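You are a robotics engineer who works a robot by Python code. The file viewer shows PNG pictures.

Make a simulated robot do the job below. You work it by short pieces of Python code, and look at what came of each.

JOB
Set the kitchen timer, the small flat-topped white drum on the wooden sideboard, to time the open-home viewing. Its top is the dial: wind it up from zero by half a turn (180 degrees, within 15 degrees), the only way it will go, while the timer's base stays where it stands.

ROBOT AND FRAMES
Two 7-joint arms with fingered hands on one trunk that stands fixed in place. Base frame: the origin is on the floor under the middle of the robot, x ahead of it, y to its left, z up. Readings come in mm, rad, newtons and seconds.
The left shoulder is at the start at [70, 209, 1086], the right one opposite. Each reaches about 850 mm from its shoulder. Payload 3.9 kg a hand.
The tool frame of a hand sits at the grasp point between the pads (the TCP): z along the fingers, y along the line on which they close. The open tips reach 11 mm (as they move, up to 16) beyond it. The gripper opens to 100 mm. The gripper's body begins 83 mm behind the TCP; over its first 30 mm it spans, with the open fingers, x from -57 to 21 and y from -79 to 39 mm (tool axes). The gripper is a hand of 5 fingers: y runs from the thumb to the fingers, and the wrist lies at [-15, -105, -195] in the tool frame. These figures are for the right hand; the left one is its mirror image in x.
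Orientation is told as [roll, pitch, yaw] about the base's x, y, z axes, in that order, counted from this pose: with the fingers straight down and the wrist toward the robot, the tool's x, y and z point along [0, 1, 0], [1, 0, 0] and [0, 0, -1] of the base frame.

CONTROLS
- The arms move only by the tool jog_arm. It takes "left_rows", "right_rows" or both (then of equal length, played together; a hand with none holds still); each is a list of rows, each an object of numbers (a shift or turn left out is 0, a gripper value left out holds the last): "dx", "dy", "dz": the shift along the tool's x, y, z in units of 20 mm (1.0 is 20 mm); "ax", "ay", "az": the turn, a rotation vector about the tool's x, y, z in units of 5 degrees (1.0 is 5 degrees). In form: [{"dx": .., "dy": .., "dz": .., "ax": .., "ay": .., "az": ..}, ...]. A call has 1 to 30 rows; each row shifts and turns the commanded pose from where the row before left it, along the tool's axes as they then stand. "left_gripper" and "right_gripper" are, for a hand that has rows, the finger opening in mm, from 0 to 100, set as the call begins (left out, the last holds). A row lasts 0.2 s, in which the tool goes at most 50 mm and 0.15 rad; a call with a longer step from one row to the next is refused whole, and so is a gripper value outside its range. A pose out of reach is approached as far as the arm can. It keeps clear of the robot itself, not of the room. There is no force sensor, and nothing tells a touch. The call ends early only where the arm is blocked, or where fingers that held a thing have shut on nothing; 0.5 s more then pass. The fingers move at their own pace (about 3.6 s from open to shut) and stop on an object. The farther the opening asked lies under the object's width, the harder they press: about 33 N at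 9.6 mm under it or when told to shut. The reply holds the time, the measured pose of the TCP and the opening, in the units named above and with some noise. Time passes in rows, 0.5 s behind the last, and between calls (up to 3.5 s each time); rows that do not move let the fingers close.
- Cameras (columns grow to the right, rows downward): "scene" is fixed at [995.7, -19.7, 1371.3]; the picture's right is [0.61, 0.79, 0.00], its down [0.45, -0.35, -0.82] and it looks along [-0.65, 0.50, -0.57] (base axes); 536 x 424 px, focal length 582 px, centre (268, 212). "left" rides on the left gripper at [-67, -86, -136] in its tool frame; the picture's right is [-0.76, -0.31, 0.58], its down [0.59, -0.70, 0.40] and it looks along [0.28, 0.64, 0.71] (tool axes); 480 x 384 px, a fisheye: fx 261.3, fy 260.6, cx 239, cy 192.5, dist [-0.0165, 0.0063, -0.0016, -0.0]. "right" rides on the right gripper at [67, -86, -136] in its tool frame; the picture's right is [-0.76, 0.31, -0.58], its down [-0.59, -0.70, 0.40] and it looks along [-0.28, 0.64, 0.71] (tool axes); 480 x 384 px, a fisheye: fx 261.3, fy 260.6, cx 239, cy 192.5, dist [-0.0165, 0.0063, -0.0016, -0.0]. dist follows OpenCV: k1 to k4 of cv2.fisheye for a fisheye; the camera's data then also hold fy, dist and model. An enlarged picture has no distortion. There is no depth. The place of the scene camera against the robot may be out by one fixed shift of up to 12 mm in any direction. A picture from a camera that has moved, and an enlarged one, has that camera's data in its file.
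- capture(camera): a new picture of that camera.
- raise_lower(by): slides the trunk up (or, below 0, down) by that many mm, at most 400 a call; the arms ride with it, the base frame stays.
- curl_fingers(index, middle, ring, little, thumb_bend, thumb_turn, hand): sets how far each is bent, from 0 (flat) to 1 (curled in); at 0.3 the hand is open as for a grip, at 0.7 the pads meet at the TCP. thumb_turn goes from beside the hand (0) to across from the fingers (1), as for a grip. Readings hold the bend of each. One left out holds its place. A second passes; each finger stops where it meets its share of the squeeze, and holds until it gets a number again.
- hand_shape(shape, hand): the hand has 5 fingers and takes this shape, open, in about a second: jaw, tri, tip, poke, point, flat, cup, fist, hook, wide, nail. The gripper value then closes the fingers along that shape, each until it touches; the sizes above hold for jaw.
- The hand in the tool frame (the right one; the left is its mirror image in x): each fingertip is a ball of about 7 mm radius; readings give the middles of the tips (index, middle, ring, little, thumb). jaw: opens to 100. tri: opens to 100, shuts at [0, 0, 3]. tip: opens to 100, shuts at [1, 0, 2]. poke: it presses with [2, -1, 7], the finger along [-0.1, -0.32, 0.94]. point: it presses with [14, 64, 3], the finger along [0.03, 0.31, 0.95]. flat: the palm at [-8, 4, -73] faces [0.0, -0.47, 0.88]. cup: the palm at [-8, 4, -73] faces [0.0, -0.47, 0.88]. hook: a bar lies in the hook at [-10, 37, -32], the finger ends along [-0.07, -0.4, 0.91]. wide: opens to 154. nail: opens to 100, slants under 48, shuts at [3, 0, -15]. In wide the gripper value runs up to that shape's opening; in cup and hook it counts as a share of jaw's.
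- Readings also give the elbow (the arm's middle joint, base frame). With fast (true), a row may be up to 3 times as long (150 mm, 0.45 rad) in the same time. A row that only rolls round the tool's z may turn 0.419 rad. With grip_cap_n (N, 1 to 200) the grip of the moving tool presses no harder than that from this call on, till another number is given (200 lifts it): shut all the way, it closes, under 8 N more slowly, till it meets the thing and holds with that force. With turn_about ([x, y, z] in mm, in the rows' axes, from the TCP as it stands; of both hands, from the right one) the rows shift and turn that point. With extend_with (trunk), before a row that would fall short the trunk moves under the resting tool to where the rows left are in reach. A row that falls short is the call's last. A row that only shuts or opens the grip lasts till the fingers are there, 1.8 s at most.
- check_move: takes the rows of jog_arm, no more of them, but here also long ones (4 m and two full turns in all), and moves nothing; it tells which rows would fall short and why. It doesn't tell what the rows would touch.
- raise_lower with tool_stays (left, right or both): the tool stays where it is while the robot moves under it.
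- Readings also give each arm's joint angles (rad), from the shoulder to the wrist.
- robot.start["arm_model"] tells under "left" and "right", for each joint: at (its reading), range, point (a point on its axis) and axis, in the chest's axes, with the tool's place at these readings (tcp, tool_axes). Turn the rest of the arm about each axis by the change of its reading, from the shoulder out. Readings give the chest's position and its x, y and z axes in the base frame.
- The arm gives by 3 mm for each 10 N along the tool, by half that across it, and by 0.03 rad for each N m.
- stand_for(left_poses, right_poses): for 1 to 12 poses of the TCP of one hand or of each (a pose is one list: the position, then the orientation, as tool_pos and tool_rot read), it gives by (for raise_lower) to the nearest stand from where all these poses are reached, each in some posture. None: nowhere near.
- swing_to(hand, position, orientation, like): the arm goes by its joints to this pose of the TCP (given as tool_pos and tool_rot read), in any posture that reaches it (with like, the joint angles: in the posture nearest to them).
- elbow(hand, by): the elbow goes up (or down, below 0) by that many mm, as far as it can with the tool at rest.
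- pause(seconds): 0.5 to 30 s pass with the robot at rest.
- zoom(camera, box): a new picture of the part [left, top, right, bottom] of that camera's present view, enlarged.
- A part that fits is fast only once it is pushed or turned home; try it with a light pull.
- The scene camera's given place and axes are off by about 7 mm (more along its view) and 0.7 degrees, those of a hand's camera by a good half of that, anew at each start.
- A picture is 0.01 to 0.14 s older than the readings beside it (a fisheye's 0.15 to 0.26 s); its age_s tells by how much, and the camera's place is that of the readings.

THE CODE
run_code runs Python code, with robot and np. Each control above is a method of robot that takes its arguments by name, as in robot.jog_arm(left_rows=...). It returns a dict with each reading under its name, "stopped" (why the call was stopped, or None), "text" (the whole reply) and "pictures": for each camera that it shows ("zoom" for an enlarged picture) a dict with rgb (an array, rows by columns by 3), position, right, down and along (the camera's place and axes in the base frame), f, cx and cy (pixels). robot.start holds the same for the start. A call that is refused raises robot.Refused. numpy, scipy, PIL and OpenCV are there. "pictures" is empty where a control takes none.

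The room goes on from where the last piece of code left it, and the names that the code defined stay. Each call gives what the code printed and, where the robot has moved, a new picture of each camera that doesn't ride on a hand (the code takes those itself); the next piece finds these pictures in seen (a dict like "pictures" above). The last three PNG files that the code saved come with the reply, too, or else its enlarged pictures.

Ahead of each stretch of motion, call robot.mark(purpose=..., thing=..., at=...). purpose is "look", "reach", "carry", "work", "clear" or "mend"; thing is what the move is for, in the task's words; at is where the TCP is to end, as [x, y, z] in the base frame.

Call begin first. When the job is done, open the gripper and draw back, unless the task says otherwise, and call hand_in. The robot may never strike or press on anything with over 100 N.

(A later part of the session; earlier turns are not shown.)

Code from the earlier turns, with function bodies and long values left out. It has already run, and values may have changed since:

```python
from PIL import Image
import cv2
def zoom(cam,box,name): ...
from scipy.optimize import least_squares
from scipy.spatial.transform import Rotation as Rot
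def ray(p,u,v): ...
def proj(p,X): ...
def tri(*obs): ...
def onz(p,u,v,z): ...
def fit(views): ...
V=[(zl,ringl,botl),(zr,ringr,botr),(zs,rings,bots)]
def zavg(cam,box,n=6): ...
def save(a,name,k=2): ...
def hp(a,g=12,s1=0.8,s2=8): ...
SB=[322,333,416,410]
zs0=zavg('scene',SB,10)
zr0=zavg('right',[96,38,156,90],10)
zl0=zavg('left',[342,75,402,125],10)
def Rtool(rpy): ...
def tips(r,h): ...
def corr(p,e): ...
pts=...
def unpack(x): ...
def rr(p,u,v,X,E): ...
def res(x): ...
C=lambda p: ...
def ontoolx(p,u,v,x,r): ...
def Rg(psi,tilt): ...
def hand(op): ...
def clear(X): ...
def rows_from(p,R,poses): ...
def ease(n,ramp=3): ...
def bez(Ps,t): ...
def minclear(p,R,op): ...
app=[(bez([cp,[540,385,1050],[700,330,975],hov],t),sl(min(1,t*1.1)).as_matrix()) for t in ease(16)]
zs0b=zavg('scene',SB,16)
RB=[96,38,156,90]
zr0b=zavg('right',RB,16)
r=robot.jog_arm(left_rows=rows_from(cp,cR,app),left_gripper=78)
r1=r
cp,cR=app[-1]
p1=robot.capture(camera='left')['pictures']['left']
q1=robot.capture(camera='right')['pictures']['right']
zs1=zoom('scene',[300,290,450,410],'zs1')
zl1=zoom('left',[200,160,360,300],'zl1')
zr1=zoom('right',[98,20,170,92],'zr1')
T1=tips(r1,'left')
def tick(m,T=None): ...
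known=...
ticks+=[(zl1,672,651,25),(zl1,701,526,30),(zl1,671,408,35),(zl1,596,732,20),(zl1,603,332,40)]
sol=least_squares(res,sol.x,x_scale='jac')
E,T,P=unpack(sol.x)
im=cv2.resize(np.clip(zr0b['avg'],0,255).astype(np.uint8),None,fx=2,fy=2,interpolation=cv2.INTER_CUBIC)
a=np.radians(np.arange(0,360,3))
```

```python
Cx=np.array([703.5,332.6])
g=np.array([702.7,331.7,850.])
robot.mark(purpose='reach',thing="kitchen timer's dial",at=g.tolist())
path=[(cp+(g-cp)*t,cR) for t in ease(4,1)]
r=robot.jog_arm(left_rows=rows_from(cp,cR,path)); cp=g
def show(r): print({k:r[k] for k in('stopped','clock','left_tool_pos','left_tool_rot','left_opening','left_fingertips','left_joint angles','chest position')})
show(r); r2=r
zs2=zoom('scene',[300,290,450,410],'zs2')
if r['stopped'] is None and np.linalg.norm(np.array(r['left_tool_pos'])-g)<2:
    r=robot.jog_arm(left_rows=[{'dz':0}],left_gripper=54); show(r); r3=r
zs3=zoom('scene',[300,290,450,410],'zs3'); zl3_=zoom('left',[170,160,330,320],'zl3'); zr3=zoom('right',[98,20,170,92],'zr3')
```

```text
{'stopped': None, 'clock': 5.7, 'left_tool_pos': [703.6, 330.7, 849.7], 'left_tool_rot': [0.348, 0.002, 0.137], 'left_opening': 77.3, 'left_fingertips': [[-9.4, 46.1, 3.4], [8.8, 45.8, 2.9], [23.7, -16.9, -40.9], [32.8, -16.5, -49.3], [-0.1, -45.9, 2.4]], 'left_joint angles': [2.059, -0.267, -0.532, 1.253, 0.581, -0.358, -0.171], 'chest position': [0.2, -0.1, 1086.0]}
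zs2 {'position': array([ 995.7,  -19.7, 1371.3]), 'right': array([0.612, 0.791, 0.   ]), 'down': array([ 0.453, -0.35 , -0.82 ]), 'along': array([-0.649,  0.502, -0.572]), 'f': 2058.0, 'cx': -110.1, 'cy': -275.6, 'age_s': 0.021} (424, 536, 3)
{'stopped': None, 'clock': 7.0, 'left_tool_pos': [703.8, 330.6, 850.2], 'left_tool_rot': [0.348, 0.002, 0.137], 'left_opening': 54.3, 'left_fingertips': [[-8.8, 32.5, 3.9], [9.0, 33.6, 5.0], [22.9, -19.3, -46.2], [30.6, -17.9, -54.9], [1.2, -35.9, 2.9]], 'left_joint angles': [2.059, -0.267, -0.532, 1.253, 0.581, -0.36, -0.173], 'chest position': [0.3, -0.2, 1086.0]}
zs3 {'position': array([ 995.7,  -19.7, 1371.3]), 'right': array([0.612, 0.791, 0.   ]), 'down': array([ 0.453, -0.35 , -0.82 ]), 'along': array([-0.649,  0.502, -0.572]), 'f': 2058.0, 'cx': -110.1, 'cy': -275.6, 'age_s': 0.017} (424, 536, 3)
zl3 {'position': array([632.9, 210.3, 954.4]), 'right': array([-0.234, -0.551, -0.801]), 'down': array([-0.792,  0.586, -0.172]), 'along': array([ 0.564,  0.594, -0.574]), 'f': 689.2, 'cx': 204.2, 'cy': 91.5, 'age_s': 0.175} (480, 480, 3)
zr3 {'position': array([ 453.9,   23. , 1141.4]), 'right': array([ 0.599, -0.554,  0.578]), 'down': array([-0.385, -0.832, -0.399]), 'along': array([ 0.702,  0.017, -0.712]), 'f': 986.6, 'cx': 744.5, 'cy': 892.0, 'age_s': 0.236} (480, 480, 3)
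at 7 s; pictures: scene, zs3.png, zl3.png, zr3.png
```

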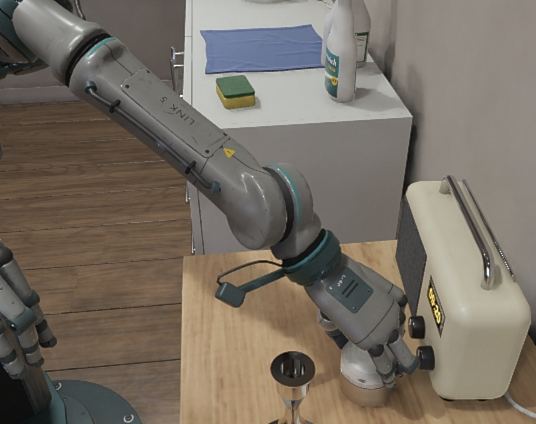

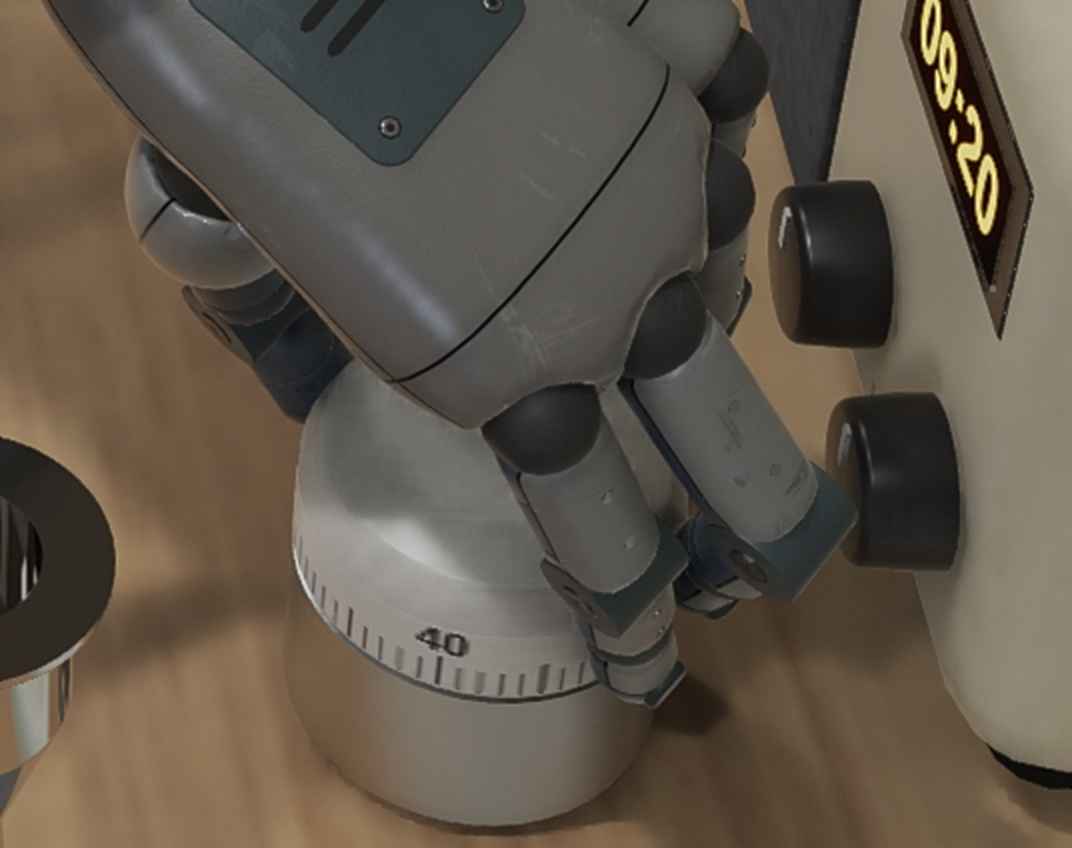

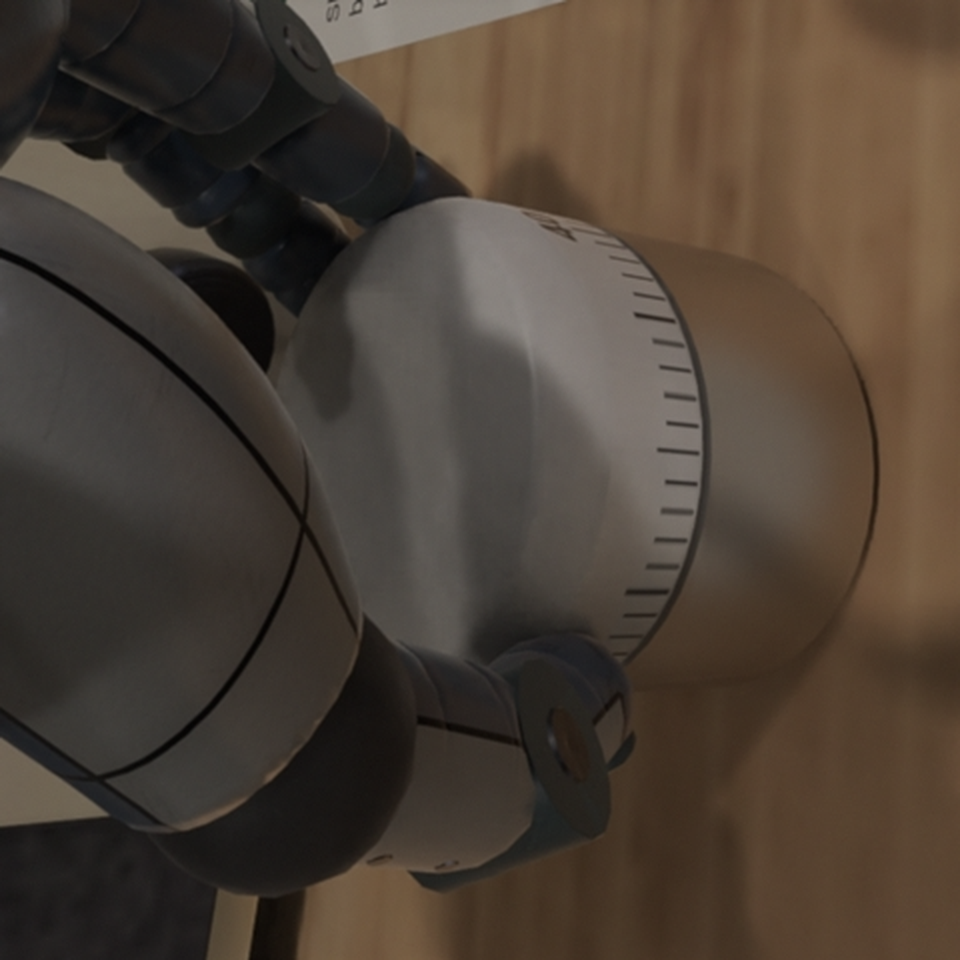

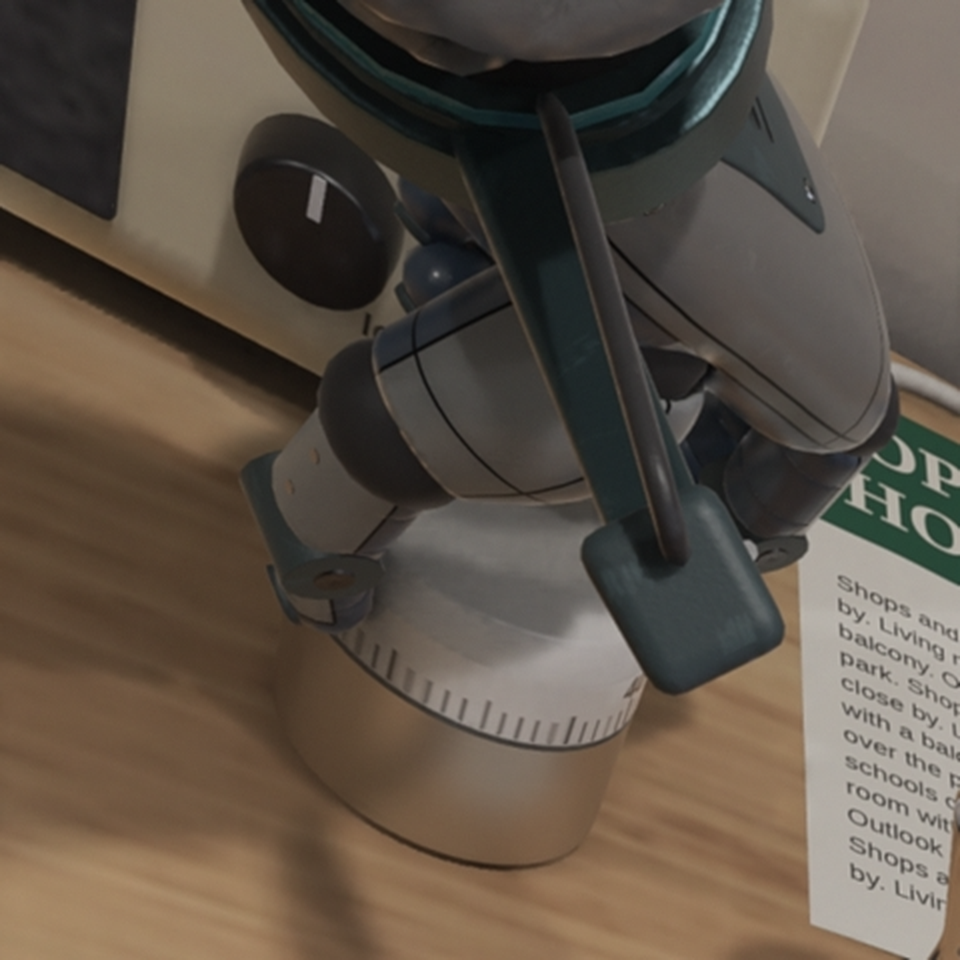

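```python
r=robot.jog_arm(left_rows=[{'dz':0}],left_gripper=47); show(r); r4=r
zs4=zoom('scene',[300,290,450,410],'zs4'); zl4=zoom('left',[170,160,330,320],'zl4'); zr4=zoom('right',[98,20,170,92],'zr4')
print(tips(r,'left'))
```

```text
{'stopped': None, 'clock': 7.7, 'left_tool_pos': [703.2, 330.7, 850.8], 'left_tool_rot': [0.348, 0.002, 0.137], 'left_opening': 53.7, 'left_fingertips': [[-9.1, 34.5, 4.1], [9.0, 33.6, 5.0], [23.1, -19.8, -52.1], [32.3, -17.4, -61.5], [1.2, -35.9, 2.9]], 'left_joint angles': [2.059, -0.267, -0.532, 1.253, 0.581, -0.36, -0.171], 'chest position': [-0.0, -0.3, 1086.0]}
zs4 {'position': array([ 995.7,  -19.7, 1371.3]), 'right': array([0.612, 0.791, 0.   ]), 'down': array([ 0.453, -0.35 , -0.82 ]), 'along': array([-0.649,  0.502, -0.572]), 'f': 2058.0, 'cx': -110.1, 'cy': -275.6, 'age_s': 0.015} (424, 536, 3)
zl4 {'position': array([632.7, 210.1, 954.5]), 'right': array([-0.234, -0.551, -0.801]), 'down': array([-0.792,  0.586, -0.172]), 'along': array([ 0.564,  0.594, -0.574]), 'f': 689.2, 'cx': 204.2, 'cy': 91.5, 'age_s': 0.173} (480, 480, 3)
zr4 {'position': array([ 453.6,   22.8, 1141.5]), 'right': array([ 0.599, -0.554,  0.578]), 'down': array([-0.384, -0.832, -0.4  ]), 'along': array([ 0.702,  0.017, -0.712]), 'f': 986.6, 'cx': 744.5, 'cy': 892.0, 'age_s': 0.234} (480, 480, 3)
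[[738.34  328.321 843.774]
 [735.094 345.359 849.102]
 [683.159 331.923 907.694]
 [684.817 337.646 919.663]
 [667.343 327.894 848.555]]
at 8 s; pictures: scene, zs4.png, zl4.png, zr4.png
```

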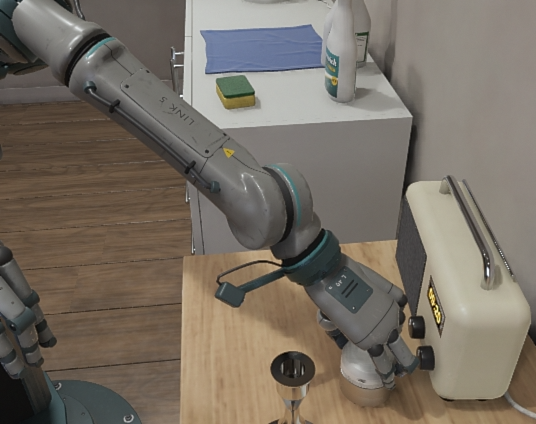

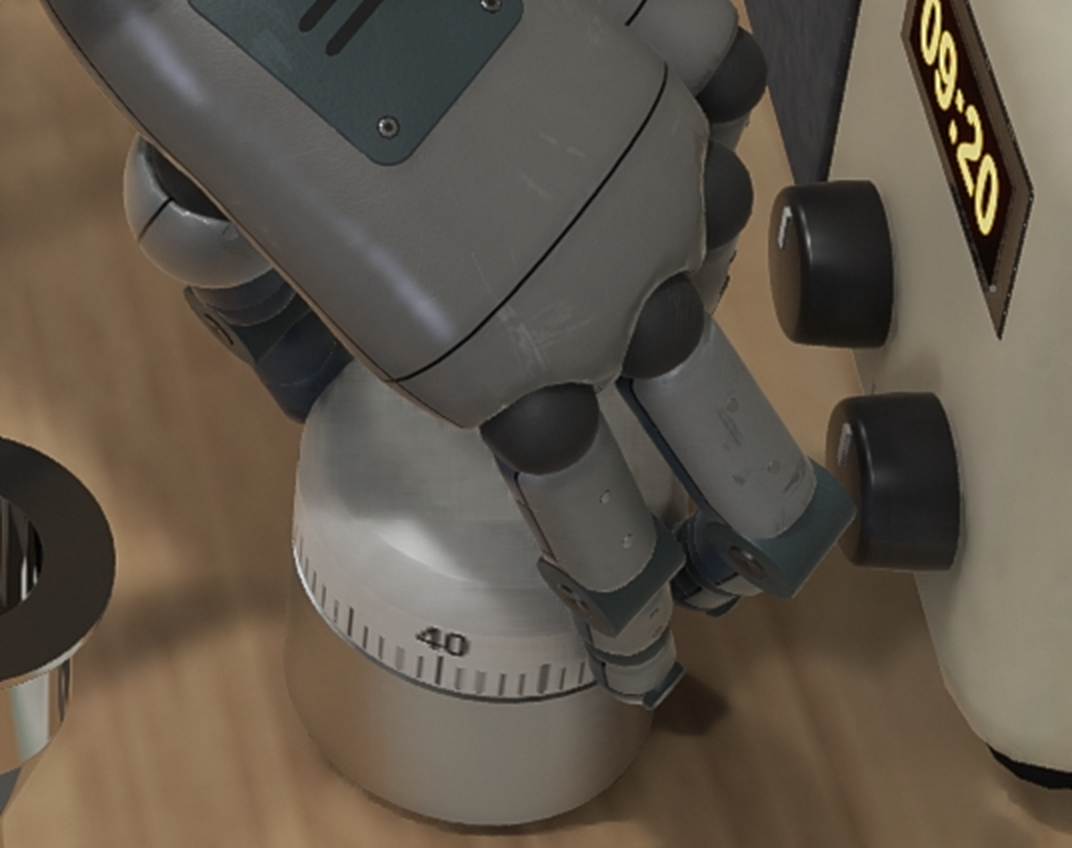

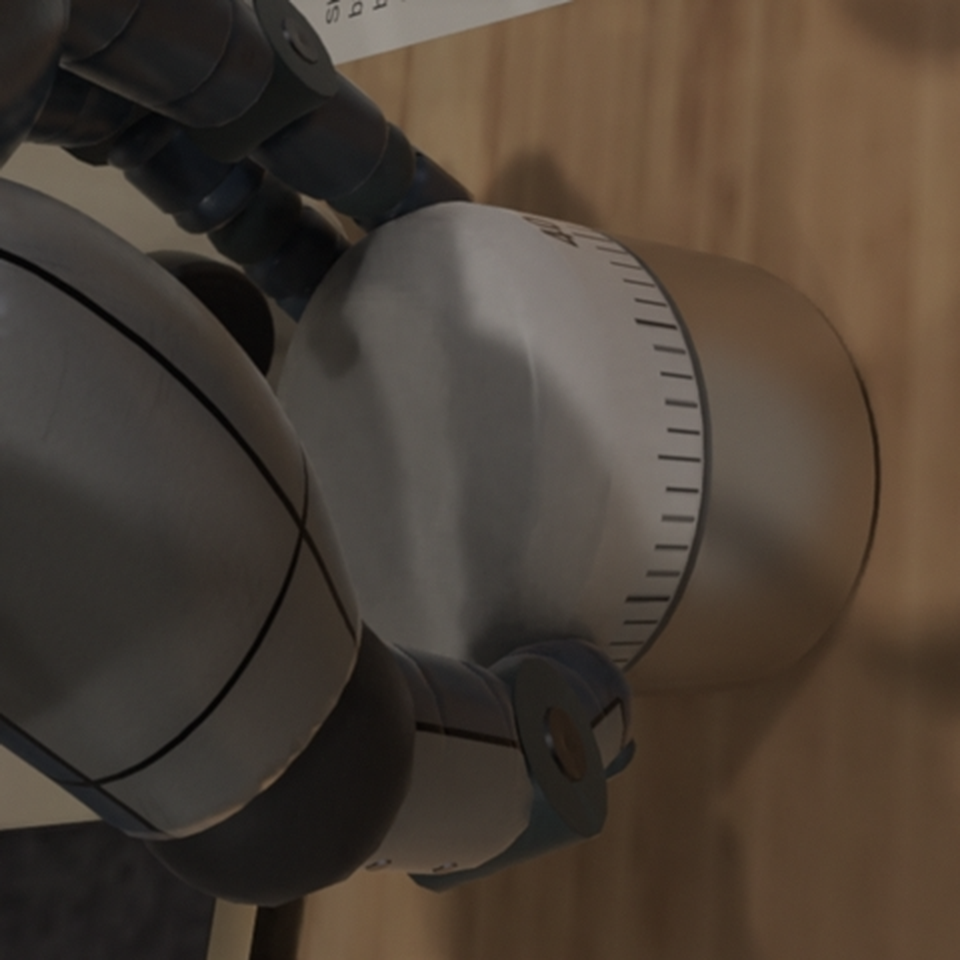

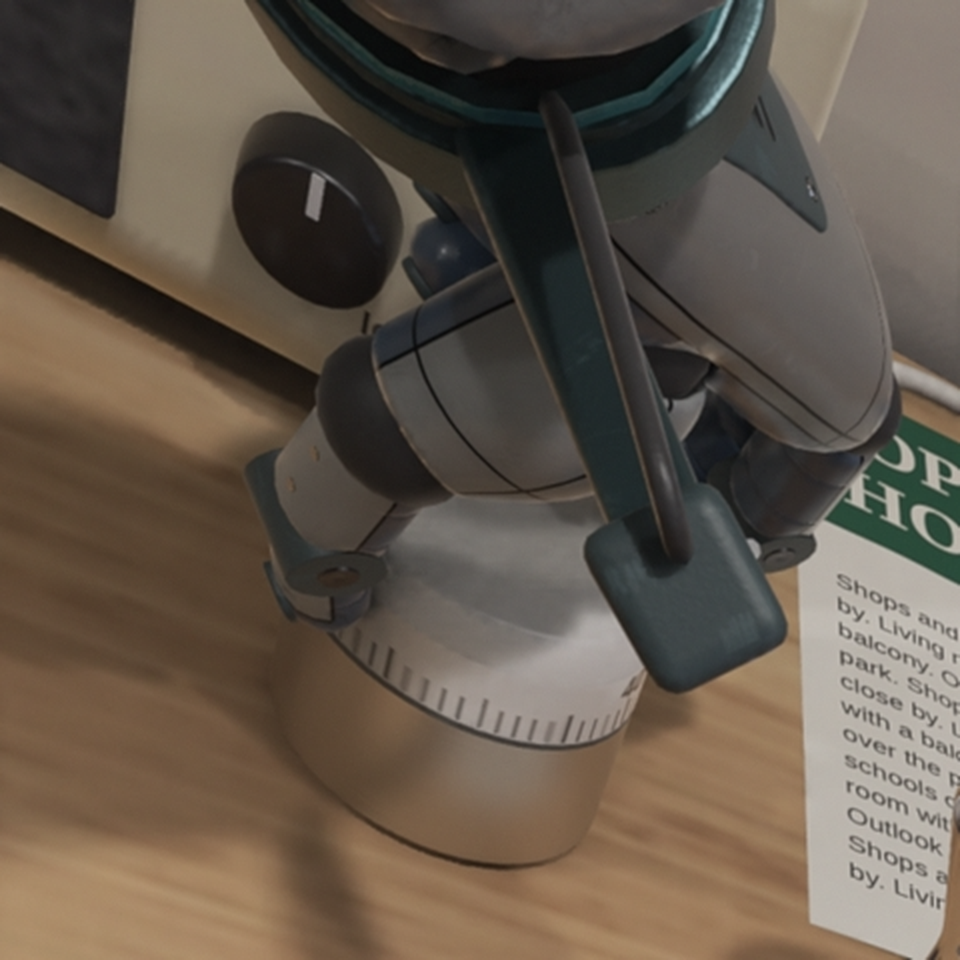

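```python
zs4['cam']='S';zl4['cam']='L'
for (a,b) in [((447,691),(439,684)),((552,697),(542,692)),((357,642),(350,636))]:
    print(onz(C(zs4),b[0]/2,b[1]/2,T[3])-onz(C(zs4),a[0]/2,a[1]/2,T[3]))
for m,u,v in((25,669,599),(30,701,459),(35,676,326)): print(m,onz(C(zl4),u/2,v/2,T[3])-tick(m))
LB=[268,195,348,275]
b0=zavg('left',LB,10); b0['cam']='L'
save(b0['avg']*1.6,'a'); save(hp(b0['avg'],20),'b')
```

```text
[-1.729 -0.02   0.   ]
[-1.638 -0.525  0.   ]
[-1.537 -0.042  0.   ]
25 [-2.958 -0.313  0.   ]
30 [-2.87  -0.657  0.   ]
35 [-3.009 -0.491  0.   ]
at 8 s; pictures: a.png, b.png
```

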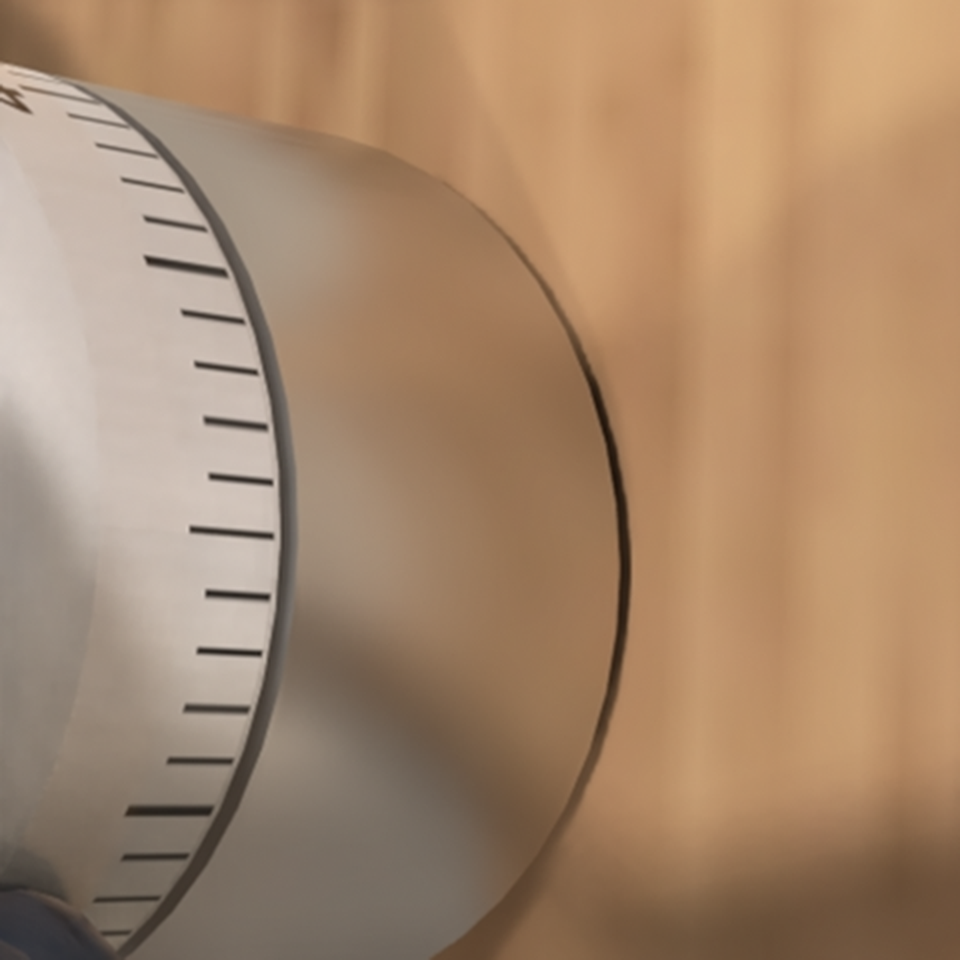

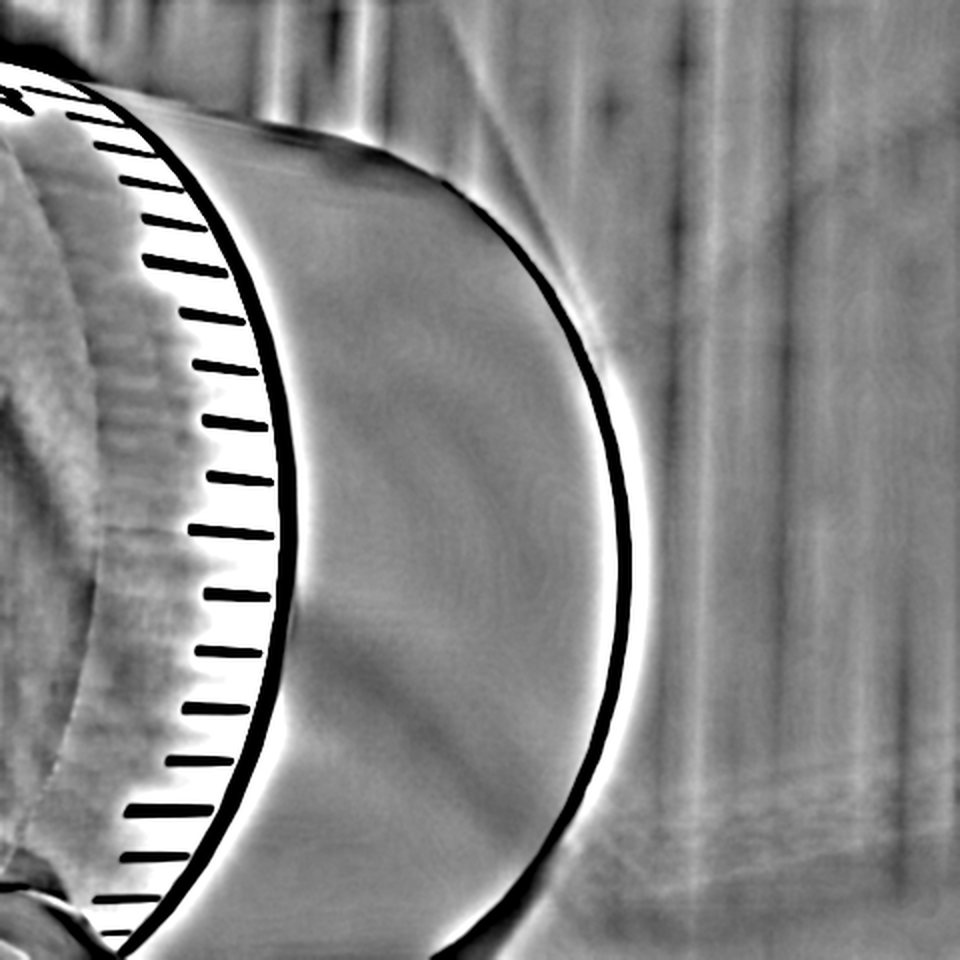

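```python
from scipy.ndimage import map_coordinates, gaussian_filter1d
def unwrap(z,cen,zz,azs,rs):
    q=C(z); A,Rr=np.meshgrid(np.radians(azs),rs)
    X=np.stack([cen[0]+Rr*np.cos(A),cen[1]+Rr*np.sin(A),0*A+zz],-1).reshape(-1,3); uv=proj(q,X)
    return map_coordinates(z['avg'].mean(2),[uv[:,1]-.5,uv[:,0]-.5],order=3,mode='nearest').reshape(A.shape)
def facets(z,cen,zz=802.,half=42,sign=-1,N=None,name=None):
    q=C(z); d=q['position'][:2]-cen; a0=np.degrees(np.arctan2(d[1],d[0]))%360
    azs=np.arange(a0-half,a0+half,.25); rs=np.arange(27,36,.02)
    U=unwrap(z,cen,zz,azs,rs); G=sign*gaussian_filter1d(np.log(U+5),4,axis=0,order=1)
    i=G.argmax(0).clip(1,len(rs)-2); j=np.arange(len(azs))
    e=rs[i]+.02*.5*(G[i-1,j]-G[i+1,j])/(G[i-1,j]-2*G[i,j]+G[i+1,j])
    X=cen+e[:,None]*np.stack([np.cos(np.radians(azs)),np.sin(np.radians(azs))],1)
    c=least_squares(lambda c:np.linalg.norm(X-c,axis=1)-31.2,cen,loss='soft_l1',f_scale=.1).x
    az=np.degrees(np.unwrap(np.arctan2(*(X-c).T[::-1]))); e=np.linalg.norm(X-c,axis=1)
    u=(az-az.mean())/half; rsd=np.clip(e-np.polyval(np.polyfit(u,e,5),u),-.15,.15)
    sp={n:np.mean(rsd*np.exp(1j*n*np.radians(az))) for n in range(20,100)}
    best=max(sp,key=lambda n:abs(sp[n])); N=N or best
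    if name:
        im=np.full((400,len(azs)*3,3),255,np.uint8); cv2.polylines(im,[np.stack([j*3,200-rsd*1200],1).astype(np.int32)],False,(0,0,0)); 
        Image.fromarray(np.vstack([im,cv2.cvtColor(cv2.resize(np.clip(U*1.8,0,255).astype(np.uint8),(len(azs)*3,450)),cv2.COLOR_GRAY2RGB)])).save(name+'.png')
    return dict(best=best,amp=round(2*abs(sp[N]),3),phase=round(np.degrees(np.angle(sp[N]))/N%(360/N),2),c=c.round(1),rms=rsd.std().round(3))
cen=np.array([701.5,332.3])
print(facets(b0,cen,name='a'),facets(b0,cen,N=48),facets(b0,cen,N=40))
print(facets(zs0b,Cx,name='b'),facets(zs0b,Cx,N=48),facets(zs0b,Cx,N=40)); print(facets(zr0b,Cx,name='c'),facets(zr0b,Cx,N=48),facets(zr0b,Cx,N=40))
```

```text
{'best': 49, 'amp': np.float64(0.026), 'phase': np.float64(5.81), 'c': array([700.8, 332.4]), 'rms': np.float64(0.022)} {'best': 49, 'amp': np.float64(0.025), 'phase': np.float64(0.89), 'c': array([700.8, 332.4]), 'rms': np.float64(0.022)} {'best': 49, 'amp': np.float64(0.001), 'phase': np.float64(8.15), 'c': array([700.8, 332.4]), 'rms': np.float64(0.022)}
{'best': 22, 'amp': np.float64(0.027), 'phase': np.float64(4.04), 'c': array([703.1, 332.9]), 'rms': np.float64(0.054)} {'best': 22, 'amp': np.float64(0.023), 'phase': np.float64(1.74), 'c': array([703.1, 332.9]), 'rms': np.float64(0.054)} {'best': 22, 'amp': np.float64(0.004), 'phase': np.float64(1.29), 'c': array([703.1, 332.9]), 'rms': np.float64(0.054)}
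{'best': 49, 'amp': np.float64(0.022), 'phase': np.float64(5.93), 'c': array([702.8, 332.5]), 'rms': np.float64(0.04)} {'best': 49, 'amp': np.float64(0.018), 'phase': np.float64(1.07), 'c': array([702.8, 332.5]), 'rms': np.float64(0.04)} {'best': 49, 'amp': np.float64(0.004), 'phase': np.float64(4.19), 'c': array([702.8, 332.5]), 'rms': np.float64(0.04)}
at 8 s; pictures: a.png, b.png, c.png
```

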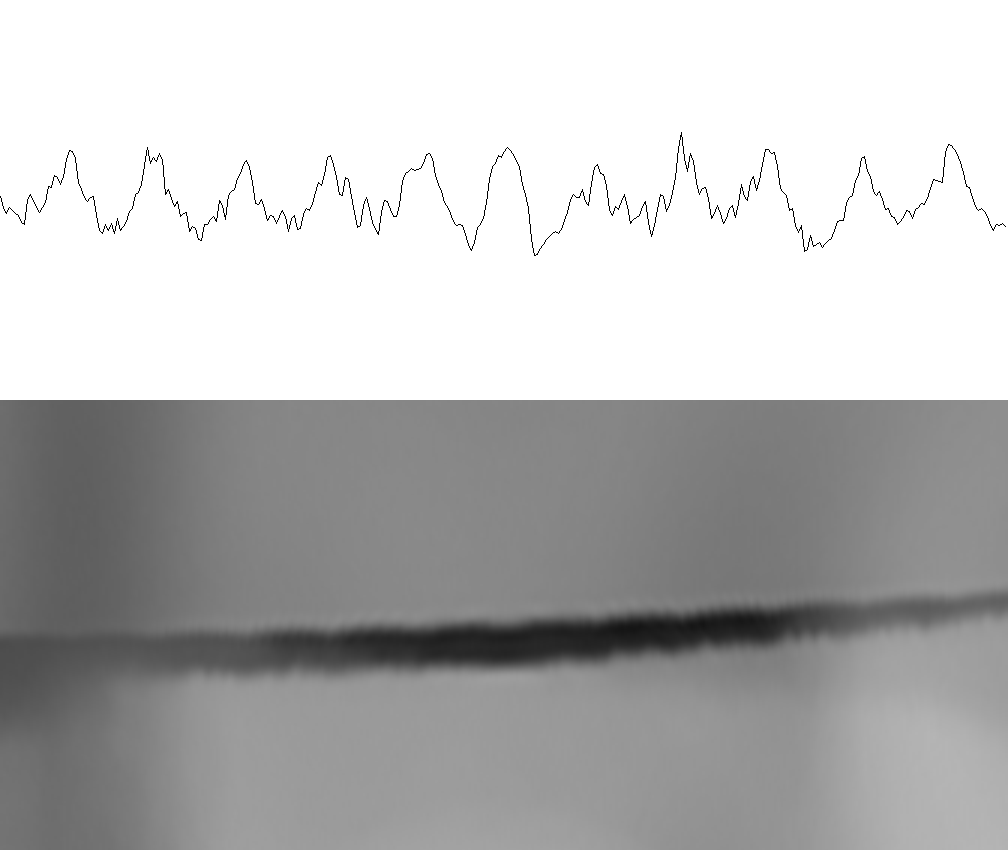

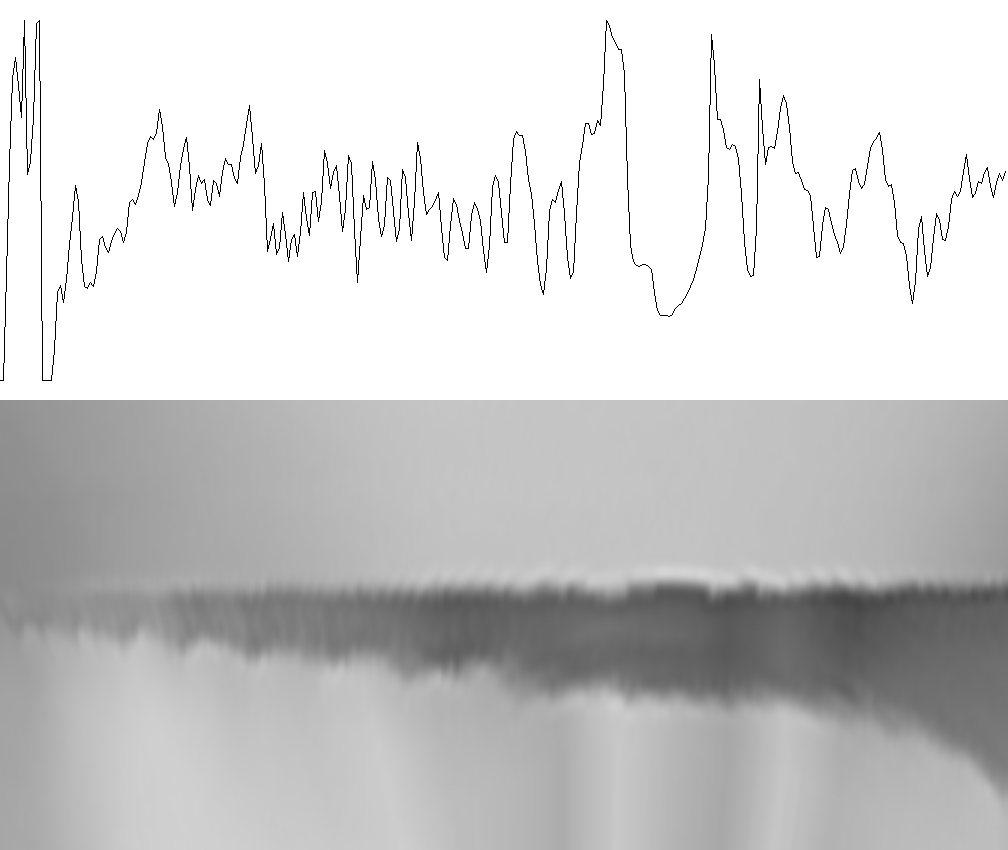

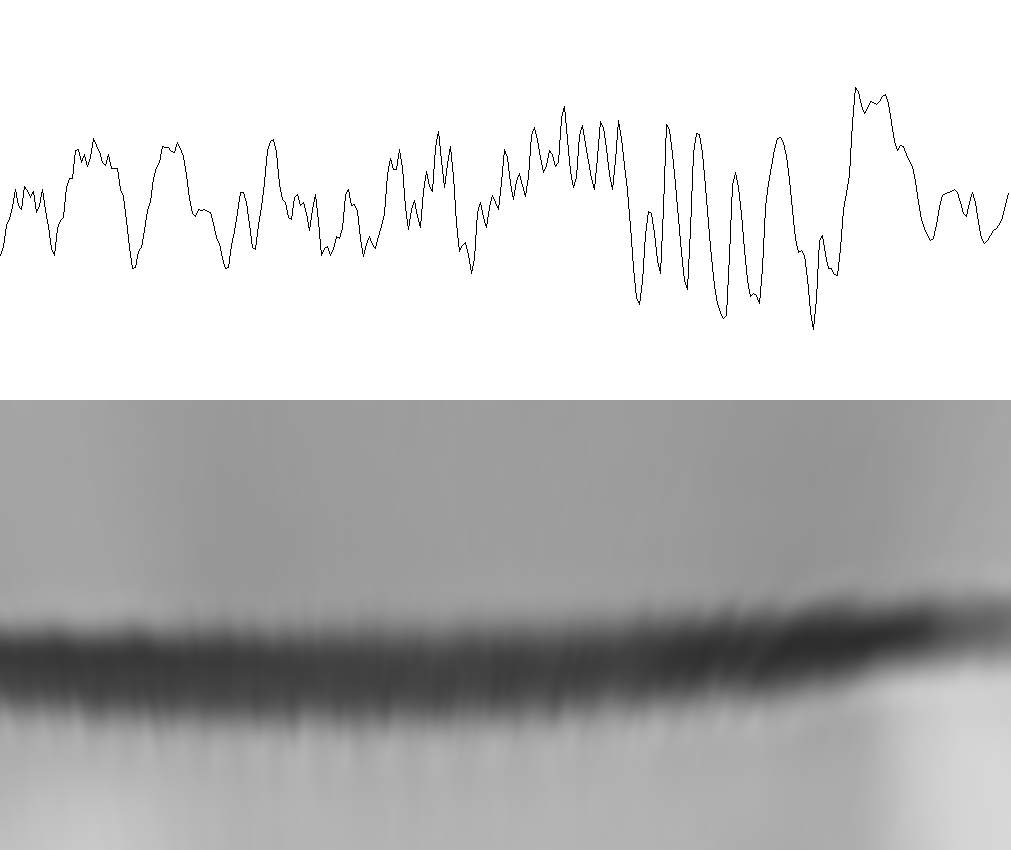

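```python
def Rz(a): return Rot.from_euler('z',a,degrees=True).as_matrix()
def turn(p,R,piv,deg,n,dz=0,ramp=1):
    out=[]; p=p+[0,0,dz]; piv=np.r_[piv,p[2]]
    if dz: out.append((p,R))
    for t in ease(n,ramp): out.append((piv+Rz(deg*t)@(p-piv),Rz(deg*t)@R))
    return out
piv=cp[:2]+[-1.5,1.6]
path=turn(cp,cR,piv,-26.25,6,dz=-2)
robot.mark(purpose='work',thing="kitchen timer's dial",at=path[-1][0].round(1).tolist())
r=robot.jog_arm(left_rows=rows_from(cp,cR,path)); cp,cR=path[-1]; show(r); r5=r
b1=zavg('left',LB,8); b1['cam']='L'; print(facets(b1,cen,N=48))
br=zavg('right',RB,8); br['cam']='R'; print(facets(br,cen,N=48))
zs5=zoom('scene',[300,290,450,410],'zs5'); zl5=zoom('left',[170,160,330,320],'zl5'); zr5=zoom('right',[98,20,170,92],'zr5')
```

```text
{'stopped': None, 'clock': 9.6, 'left_tool_pos': [702.1, 330.2, 850.1], 'left_tool_rot': [0.348, 0.001, -0.321], 'left_opening': 52.2, 'left_fingertips': [[-9.1, 34.5, 4.1], [9.0, 33.6, 5.0], [23.4, -19.1, -54.8], [31.7, -17.0, -63.6], [1.2, -35.9, 2.9]], 'left_joint angles': [2.213, 0.18, -0.096, 1.325, 0.293, -0.19, -0.831], 'chest position': [-0.4, 0.0, 1086.0]}
{'best': 21, 'amp': np.float64(0.013), 'phase': np.float64(0.45), 'c': array([701.4, 332.4]), 'rms': np.float64(0.061)}
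{'best': 49, 'amp': np.float64(0.023), 'phase': np.float64(0.2), 'c': array([701.8, 332.6]), 'rms': np.float64(0.041)}
zs5 {'position': array([ 995.7,  -19.7, 1371.3]), 'right': array([0.612, 0.791, 0.   ]), 'down': array([ 0.453, -0.35 , -0.82 ]), 'along': array([-0.649,  0.502, -0.572]), 'f': 2058.0, 'cx': -110.1, 'cy': -275.6, 'age_s': 0.027} (424, 536, 3)
zl5 {'position': array([586.9, 253.3, 953.2]), 'right': array([-0.456, -0.39 , -0.8  ]), 'down': array([-0.451,  0.876, -0.17 ]), 'along': array([ 0.767,  0.283, -0.575]), 'f': 689.2, 'cx': 204.2, 'cy': 91.5, 'age_s': 0.185} (480, 480, 3)
zr5 {'position': array([ 453.2,   23.1, 1141.7]), 'right': array([ 0.599, -0.554,  0.578]), 'down': array([-0.384, -0.832, -0.4  ]), 'along': array([ 0.703,  0.017, -0.711]), 'f': 986.6, 'cx': 744.5, 'cy': 892.0, 'age_s': 0.246} (480, 480, 3)
at 10 s; pictures: scene, zs5.png, zl5.png, zr5.png
```

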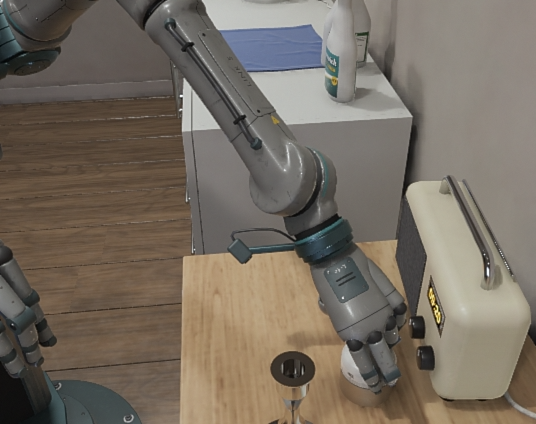

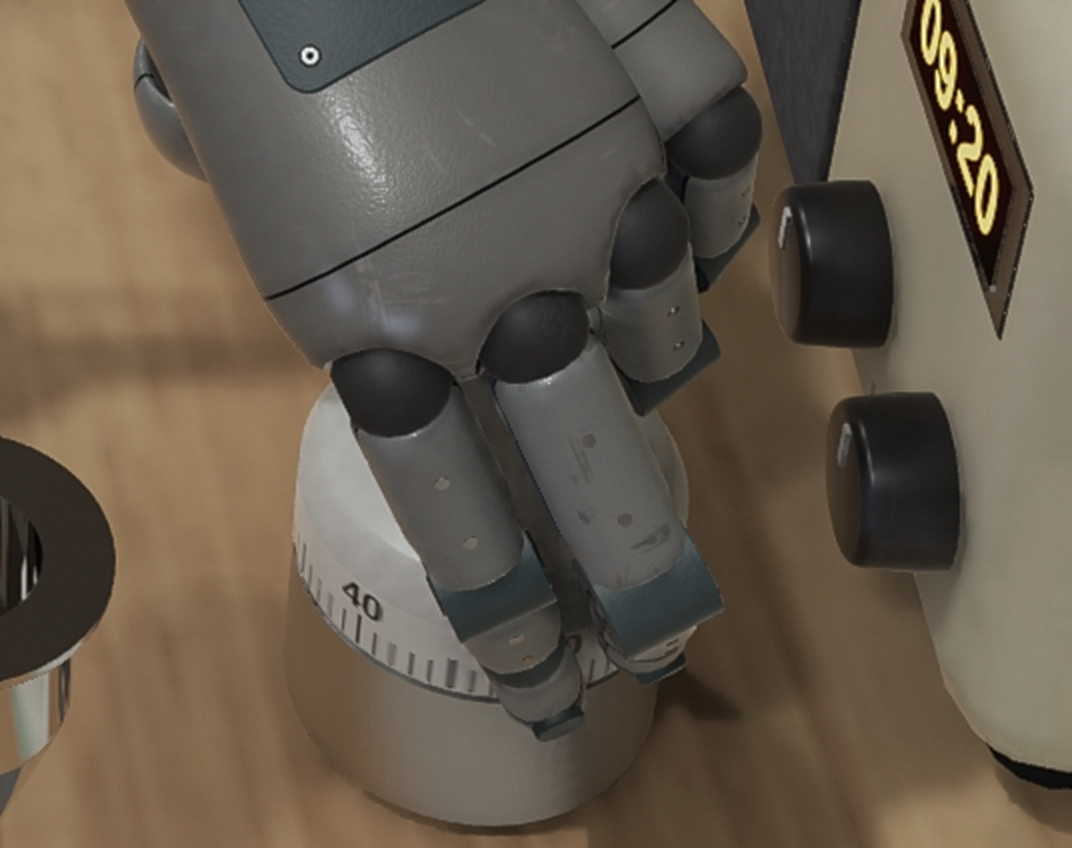

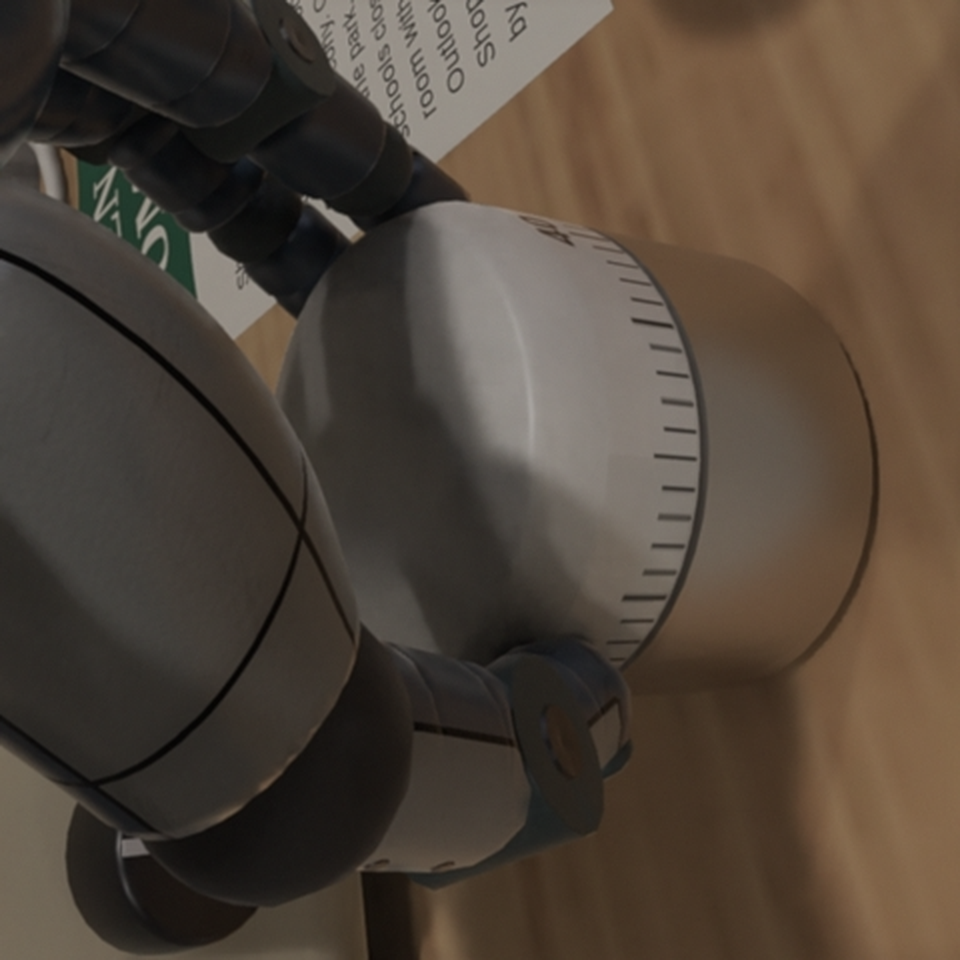

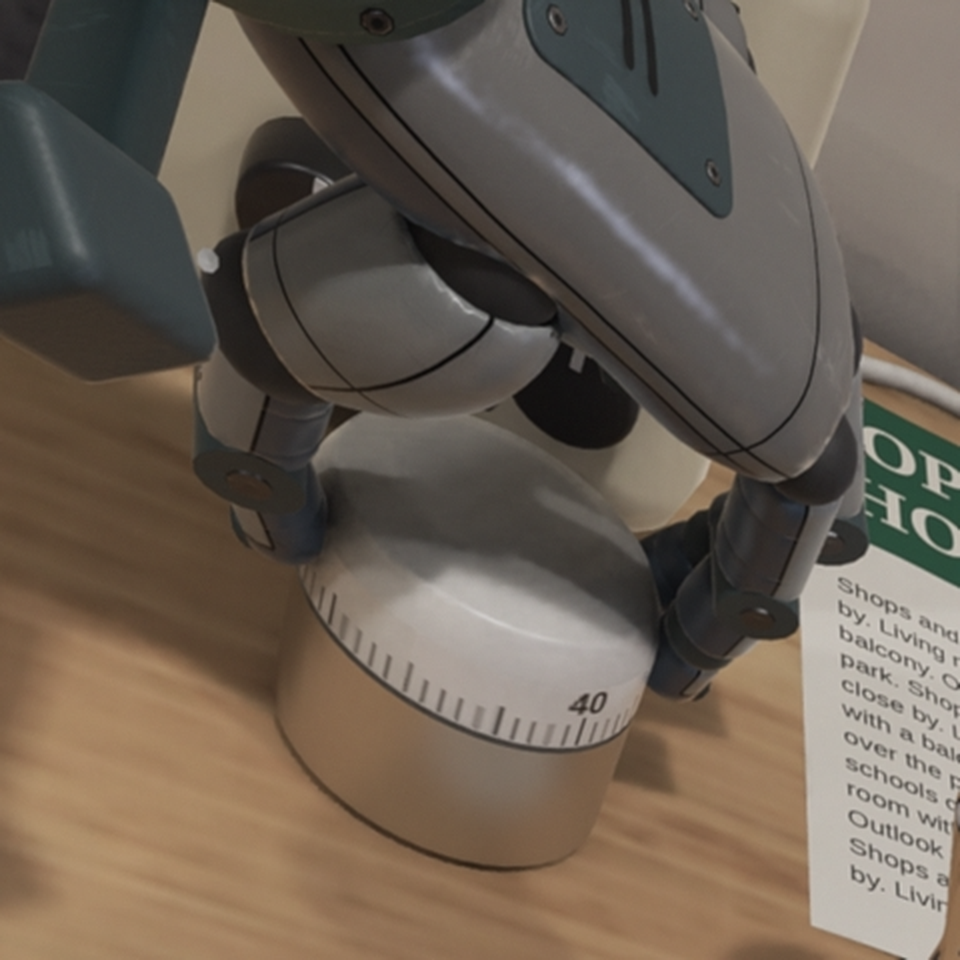

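```python
path=turn(cp,cR,piv,-64.75,12)
rows=rows_from(cp,cR,path); t=robot.check_move(left_rows=rows)['text']; print(t)
if t.startswith('every row'):
    robot.mark(purpose='work',thing="kitchen timer's dial",at=path[-1][0].round(1).tolist())
    r=robot.jog_arm(left_rows=rows); cp,cR=path[-1]; show(r); r6=r; print(cp)
    b2=zavg('left',LB,8); b2['cam']='L'; print(facets(b2,cen,N=48),facets(b2,cen,N=48,half=25))
    br2=zavg('right',RB,8); br2['cam']='R'; print(facets(br2,cen,N=48))
    bs2=zavg('scene',SB,8); bs2['cam']='S'; print(facets(bs2,cen,N=48))
    zs6=zoom('scene',[300,290,450,410],'zs6'); zl6=zoom('left',[150,160,350,360],'zl6'); zr6=zoom('right',[98,20,170,92],'zr6')
```

```text
every row is in reach
left fingertips at the last pose, as now bent (base frame): [[698.0, 297.0, 841.0], [715.0, 299.0, 848.0], [701.0, 350.0, 908.0], [707.0, 349.0, 918.0], [697.0, 367.0, 845.0]]
{'stopped': None, 'clock': 12.4, 'left_tool_pos': [699.5, 331.8, 850.2], 'left_tool_rot': [0.356, 0.003, -1.446], 'left_opening': 52.6, 'left_fingertips': [[-9.1, 34.5, 4.1], [9.0, 33.6, 5.0], [23.4, -19.1, -54.8], [31.7, -17.0, -63.6], [1.2, -35.9, 2.9]], 'left_joint angles': [1.799, 0.628, 0.674, 0.695, 0.267, -1.262, -1.658], 'chest position': [-1.4, 1.1, 1085.7]}
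[699.574 331.828 848.   ]
{'best': 49, 'amp': np.float64(0.023), 'phase': np.float64(6.72), 'c': array([700.7, 333.4]), 'rms': np.float64(0.02)} {'best': 49, 'amp': np.float64(0.022), 'phase': np.float64(6.61), 'c': array([700.7, 333.3]), 'rms': np.float64(0.02)}
{'best': 49, 'amp': np.float64(0.027), 'phase': np.float64(6.3), 'c': array([700.3, 334.1]), 'rms': np.float64(0.046)}
{'best': 48, 'amp': np.float64(0.025), 'phase': np.float64(6.83), 'c': array([699.9, 332.6]), 'rms': np.float64(0.044)}
zs6 {'position': array([ 995.7,  -19.7, 1371.3]), 'right': array([0.612, 0.791, 0.   ]), 'down': array([ 0.453, -0.35 , -0.82 ]), 'along': array([-0.649,  0.502, -0.572]), 'f': 2058.0, 'cx': -110.1, 'cy': -275.6, 'age_s': 0.02} (424, 536, 3)
zl6 {'position': array([579.6, 402.9, 953.1]), 'right': array([-0.545,  0.244, -0.802]), 'down': array([ 0.598,  0.783, -0.168]), 'along': array([ 0.587, -0.572, -0.573]), 'f': 498.4, 'cx': 209.8, 'cy': 68.8, 'age_s': 0.178} (480, 480, 3)
zr6 {'position': array([ 451.9,   22.1, 1143.7]), 'right': array([ 0.598, -0.554,  0.579]), 'down': array([-0.383, -0.832, -0.401]), 'along': array([ 0.704,  0.018, -0.71 ]), 'f': 986.6, 'cx': 744.5, 'cy': 892.0, 'age_s': 0.238} (480, 480, 3)
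at 12 s; pictures: scene, zs6.png, zl6.png, zr6.png
```

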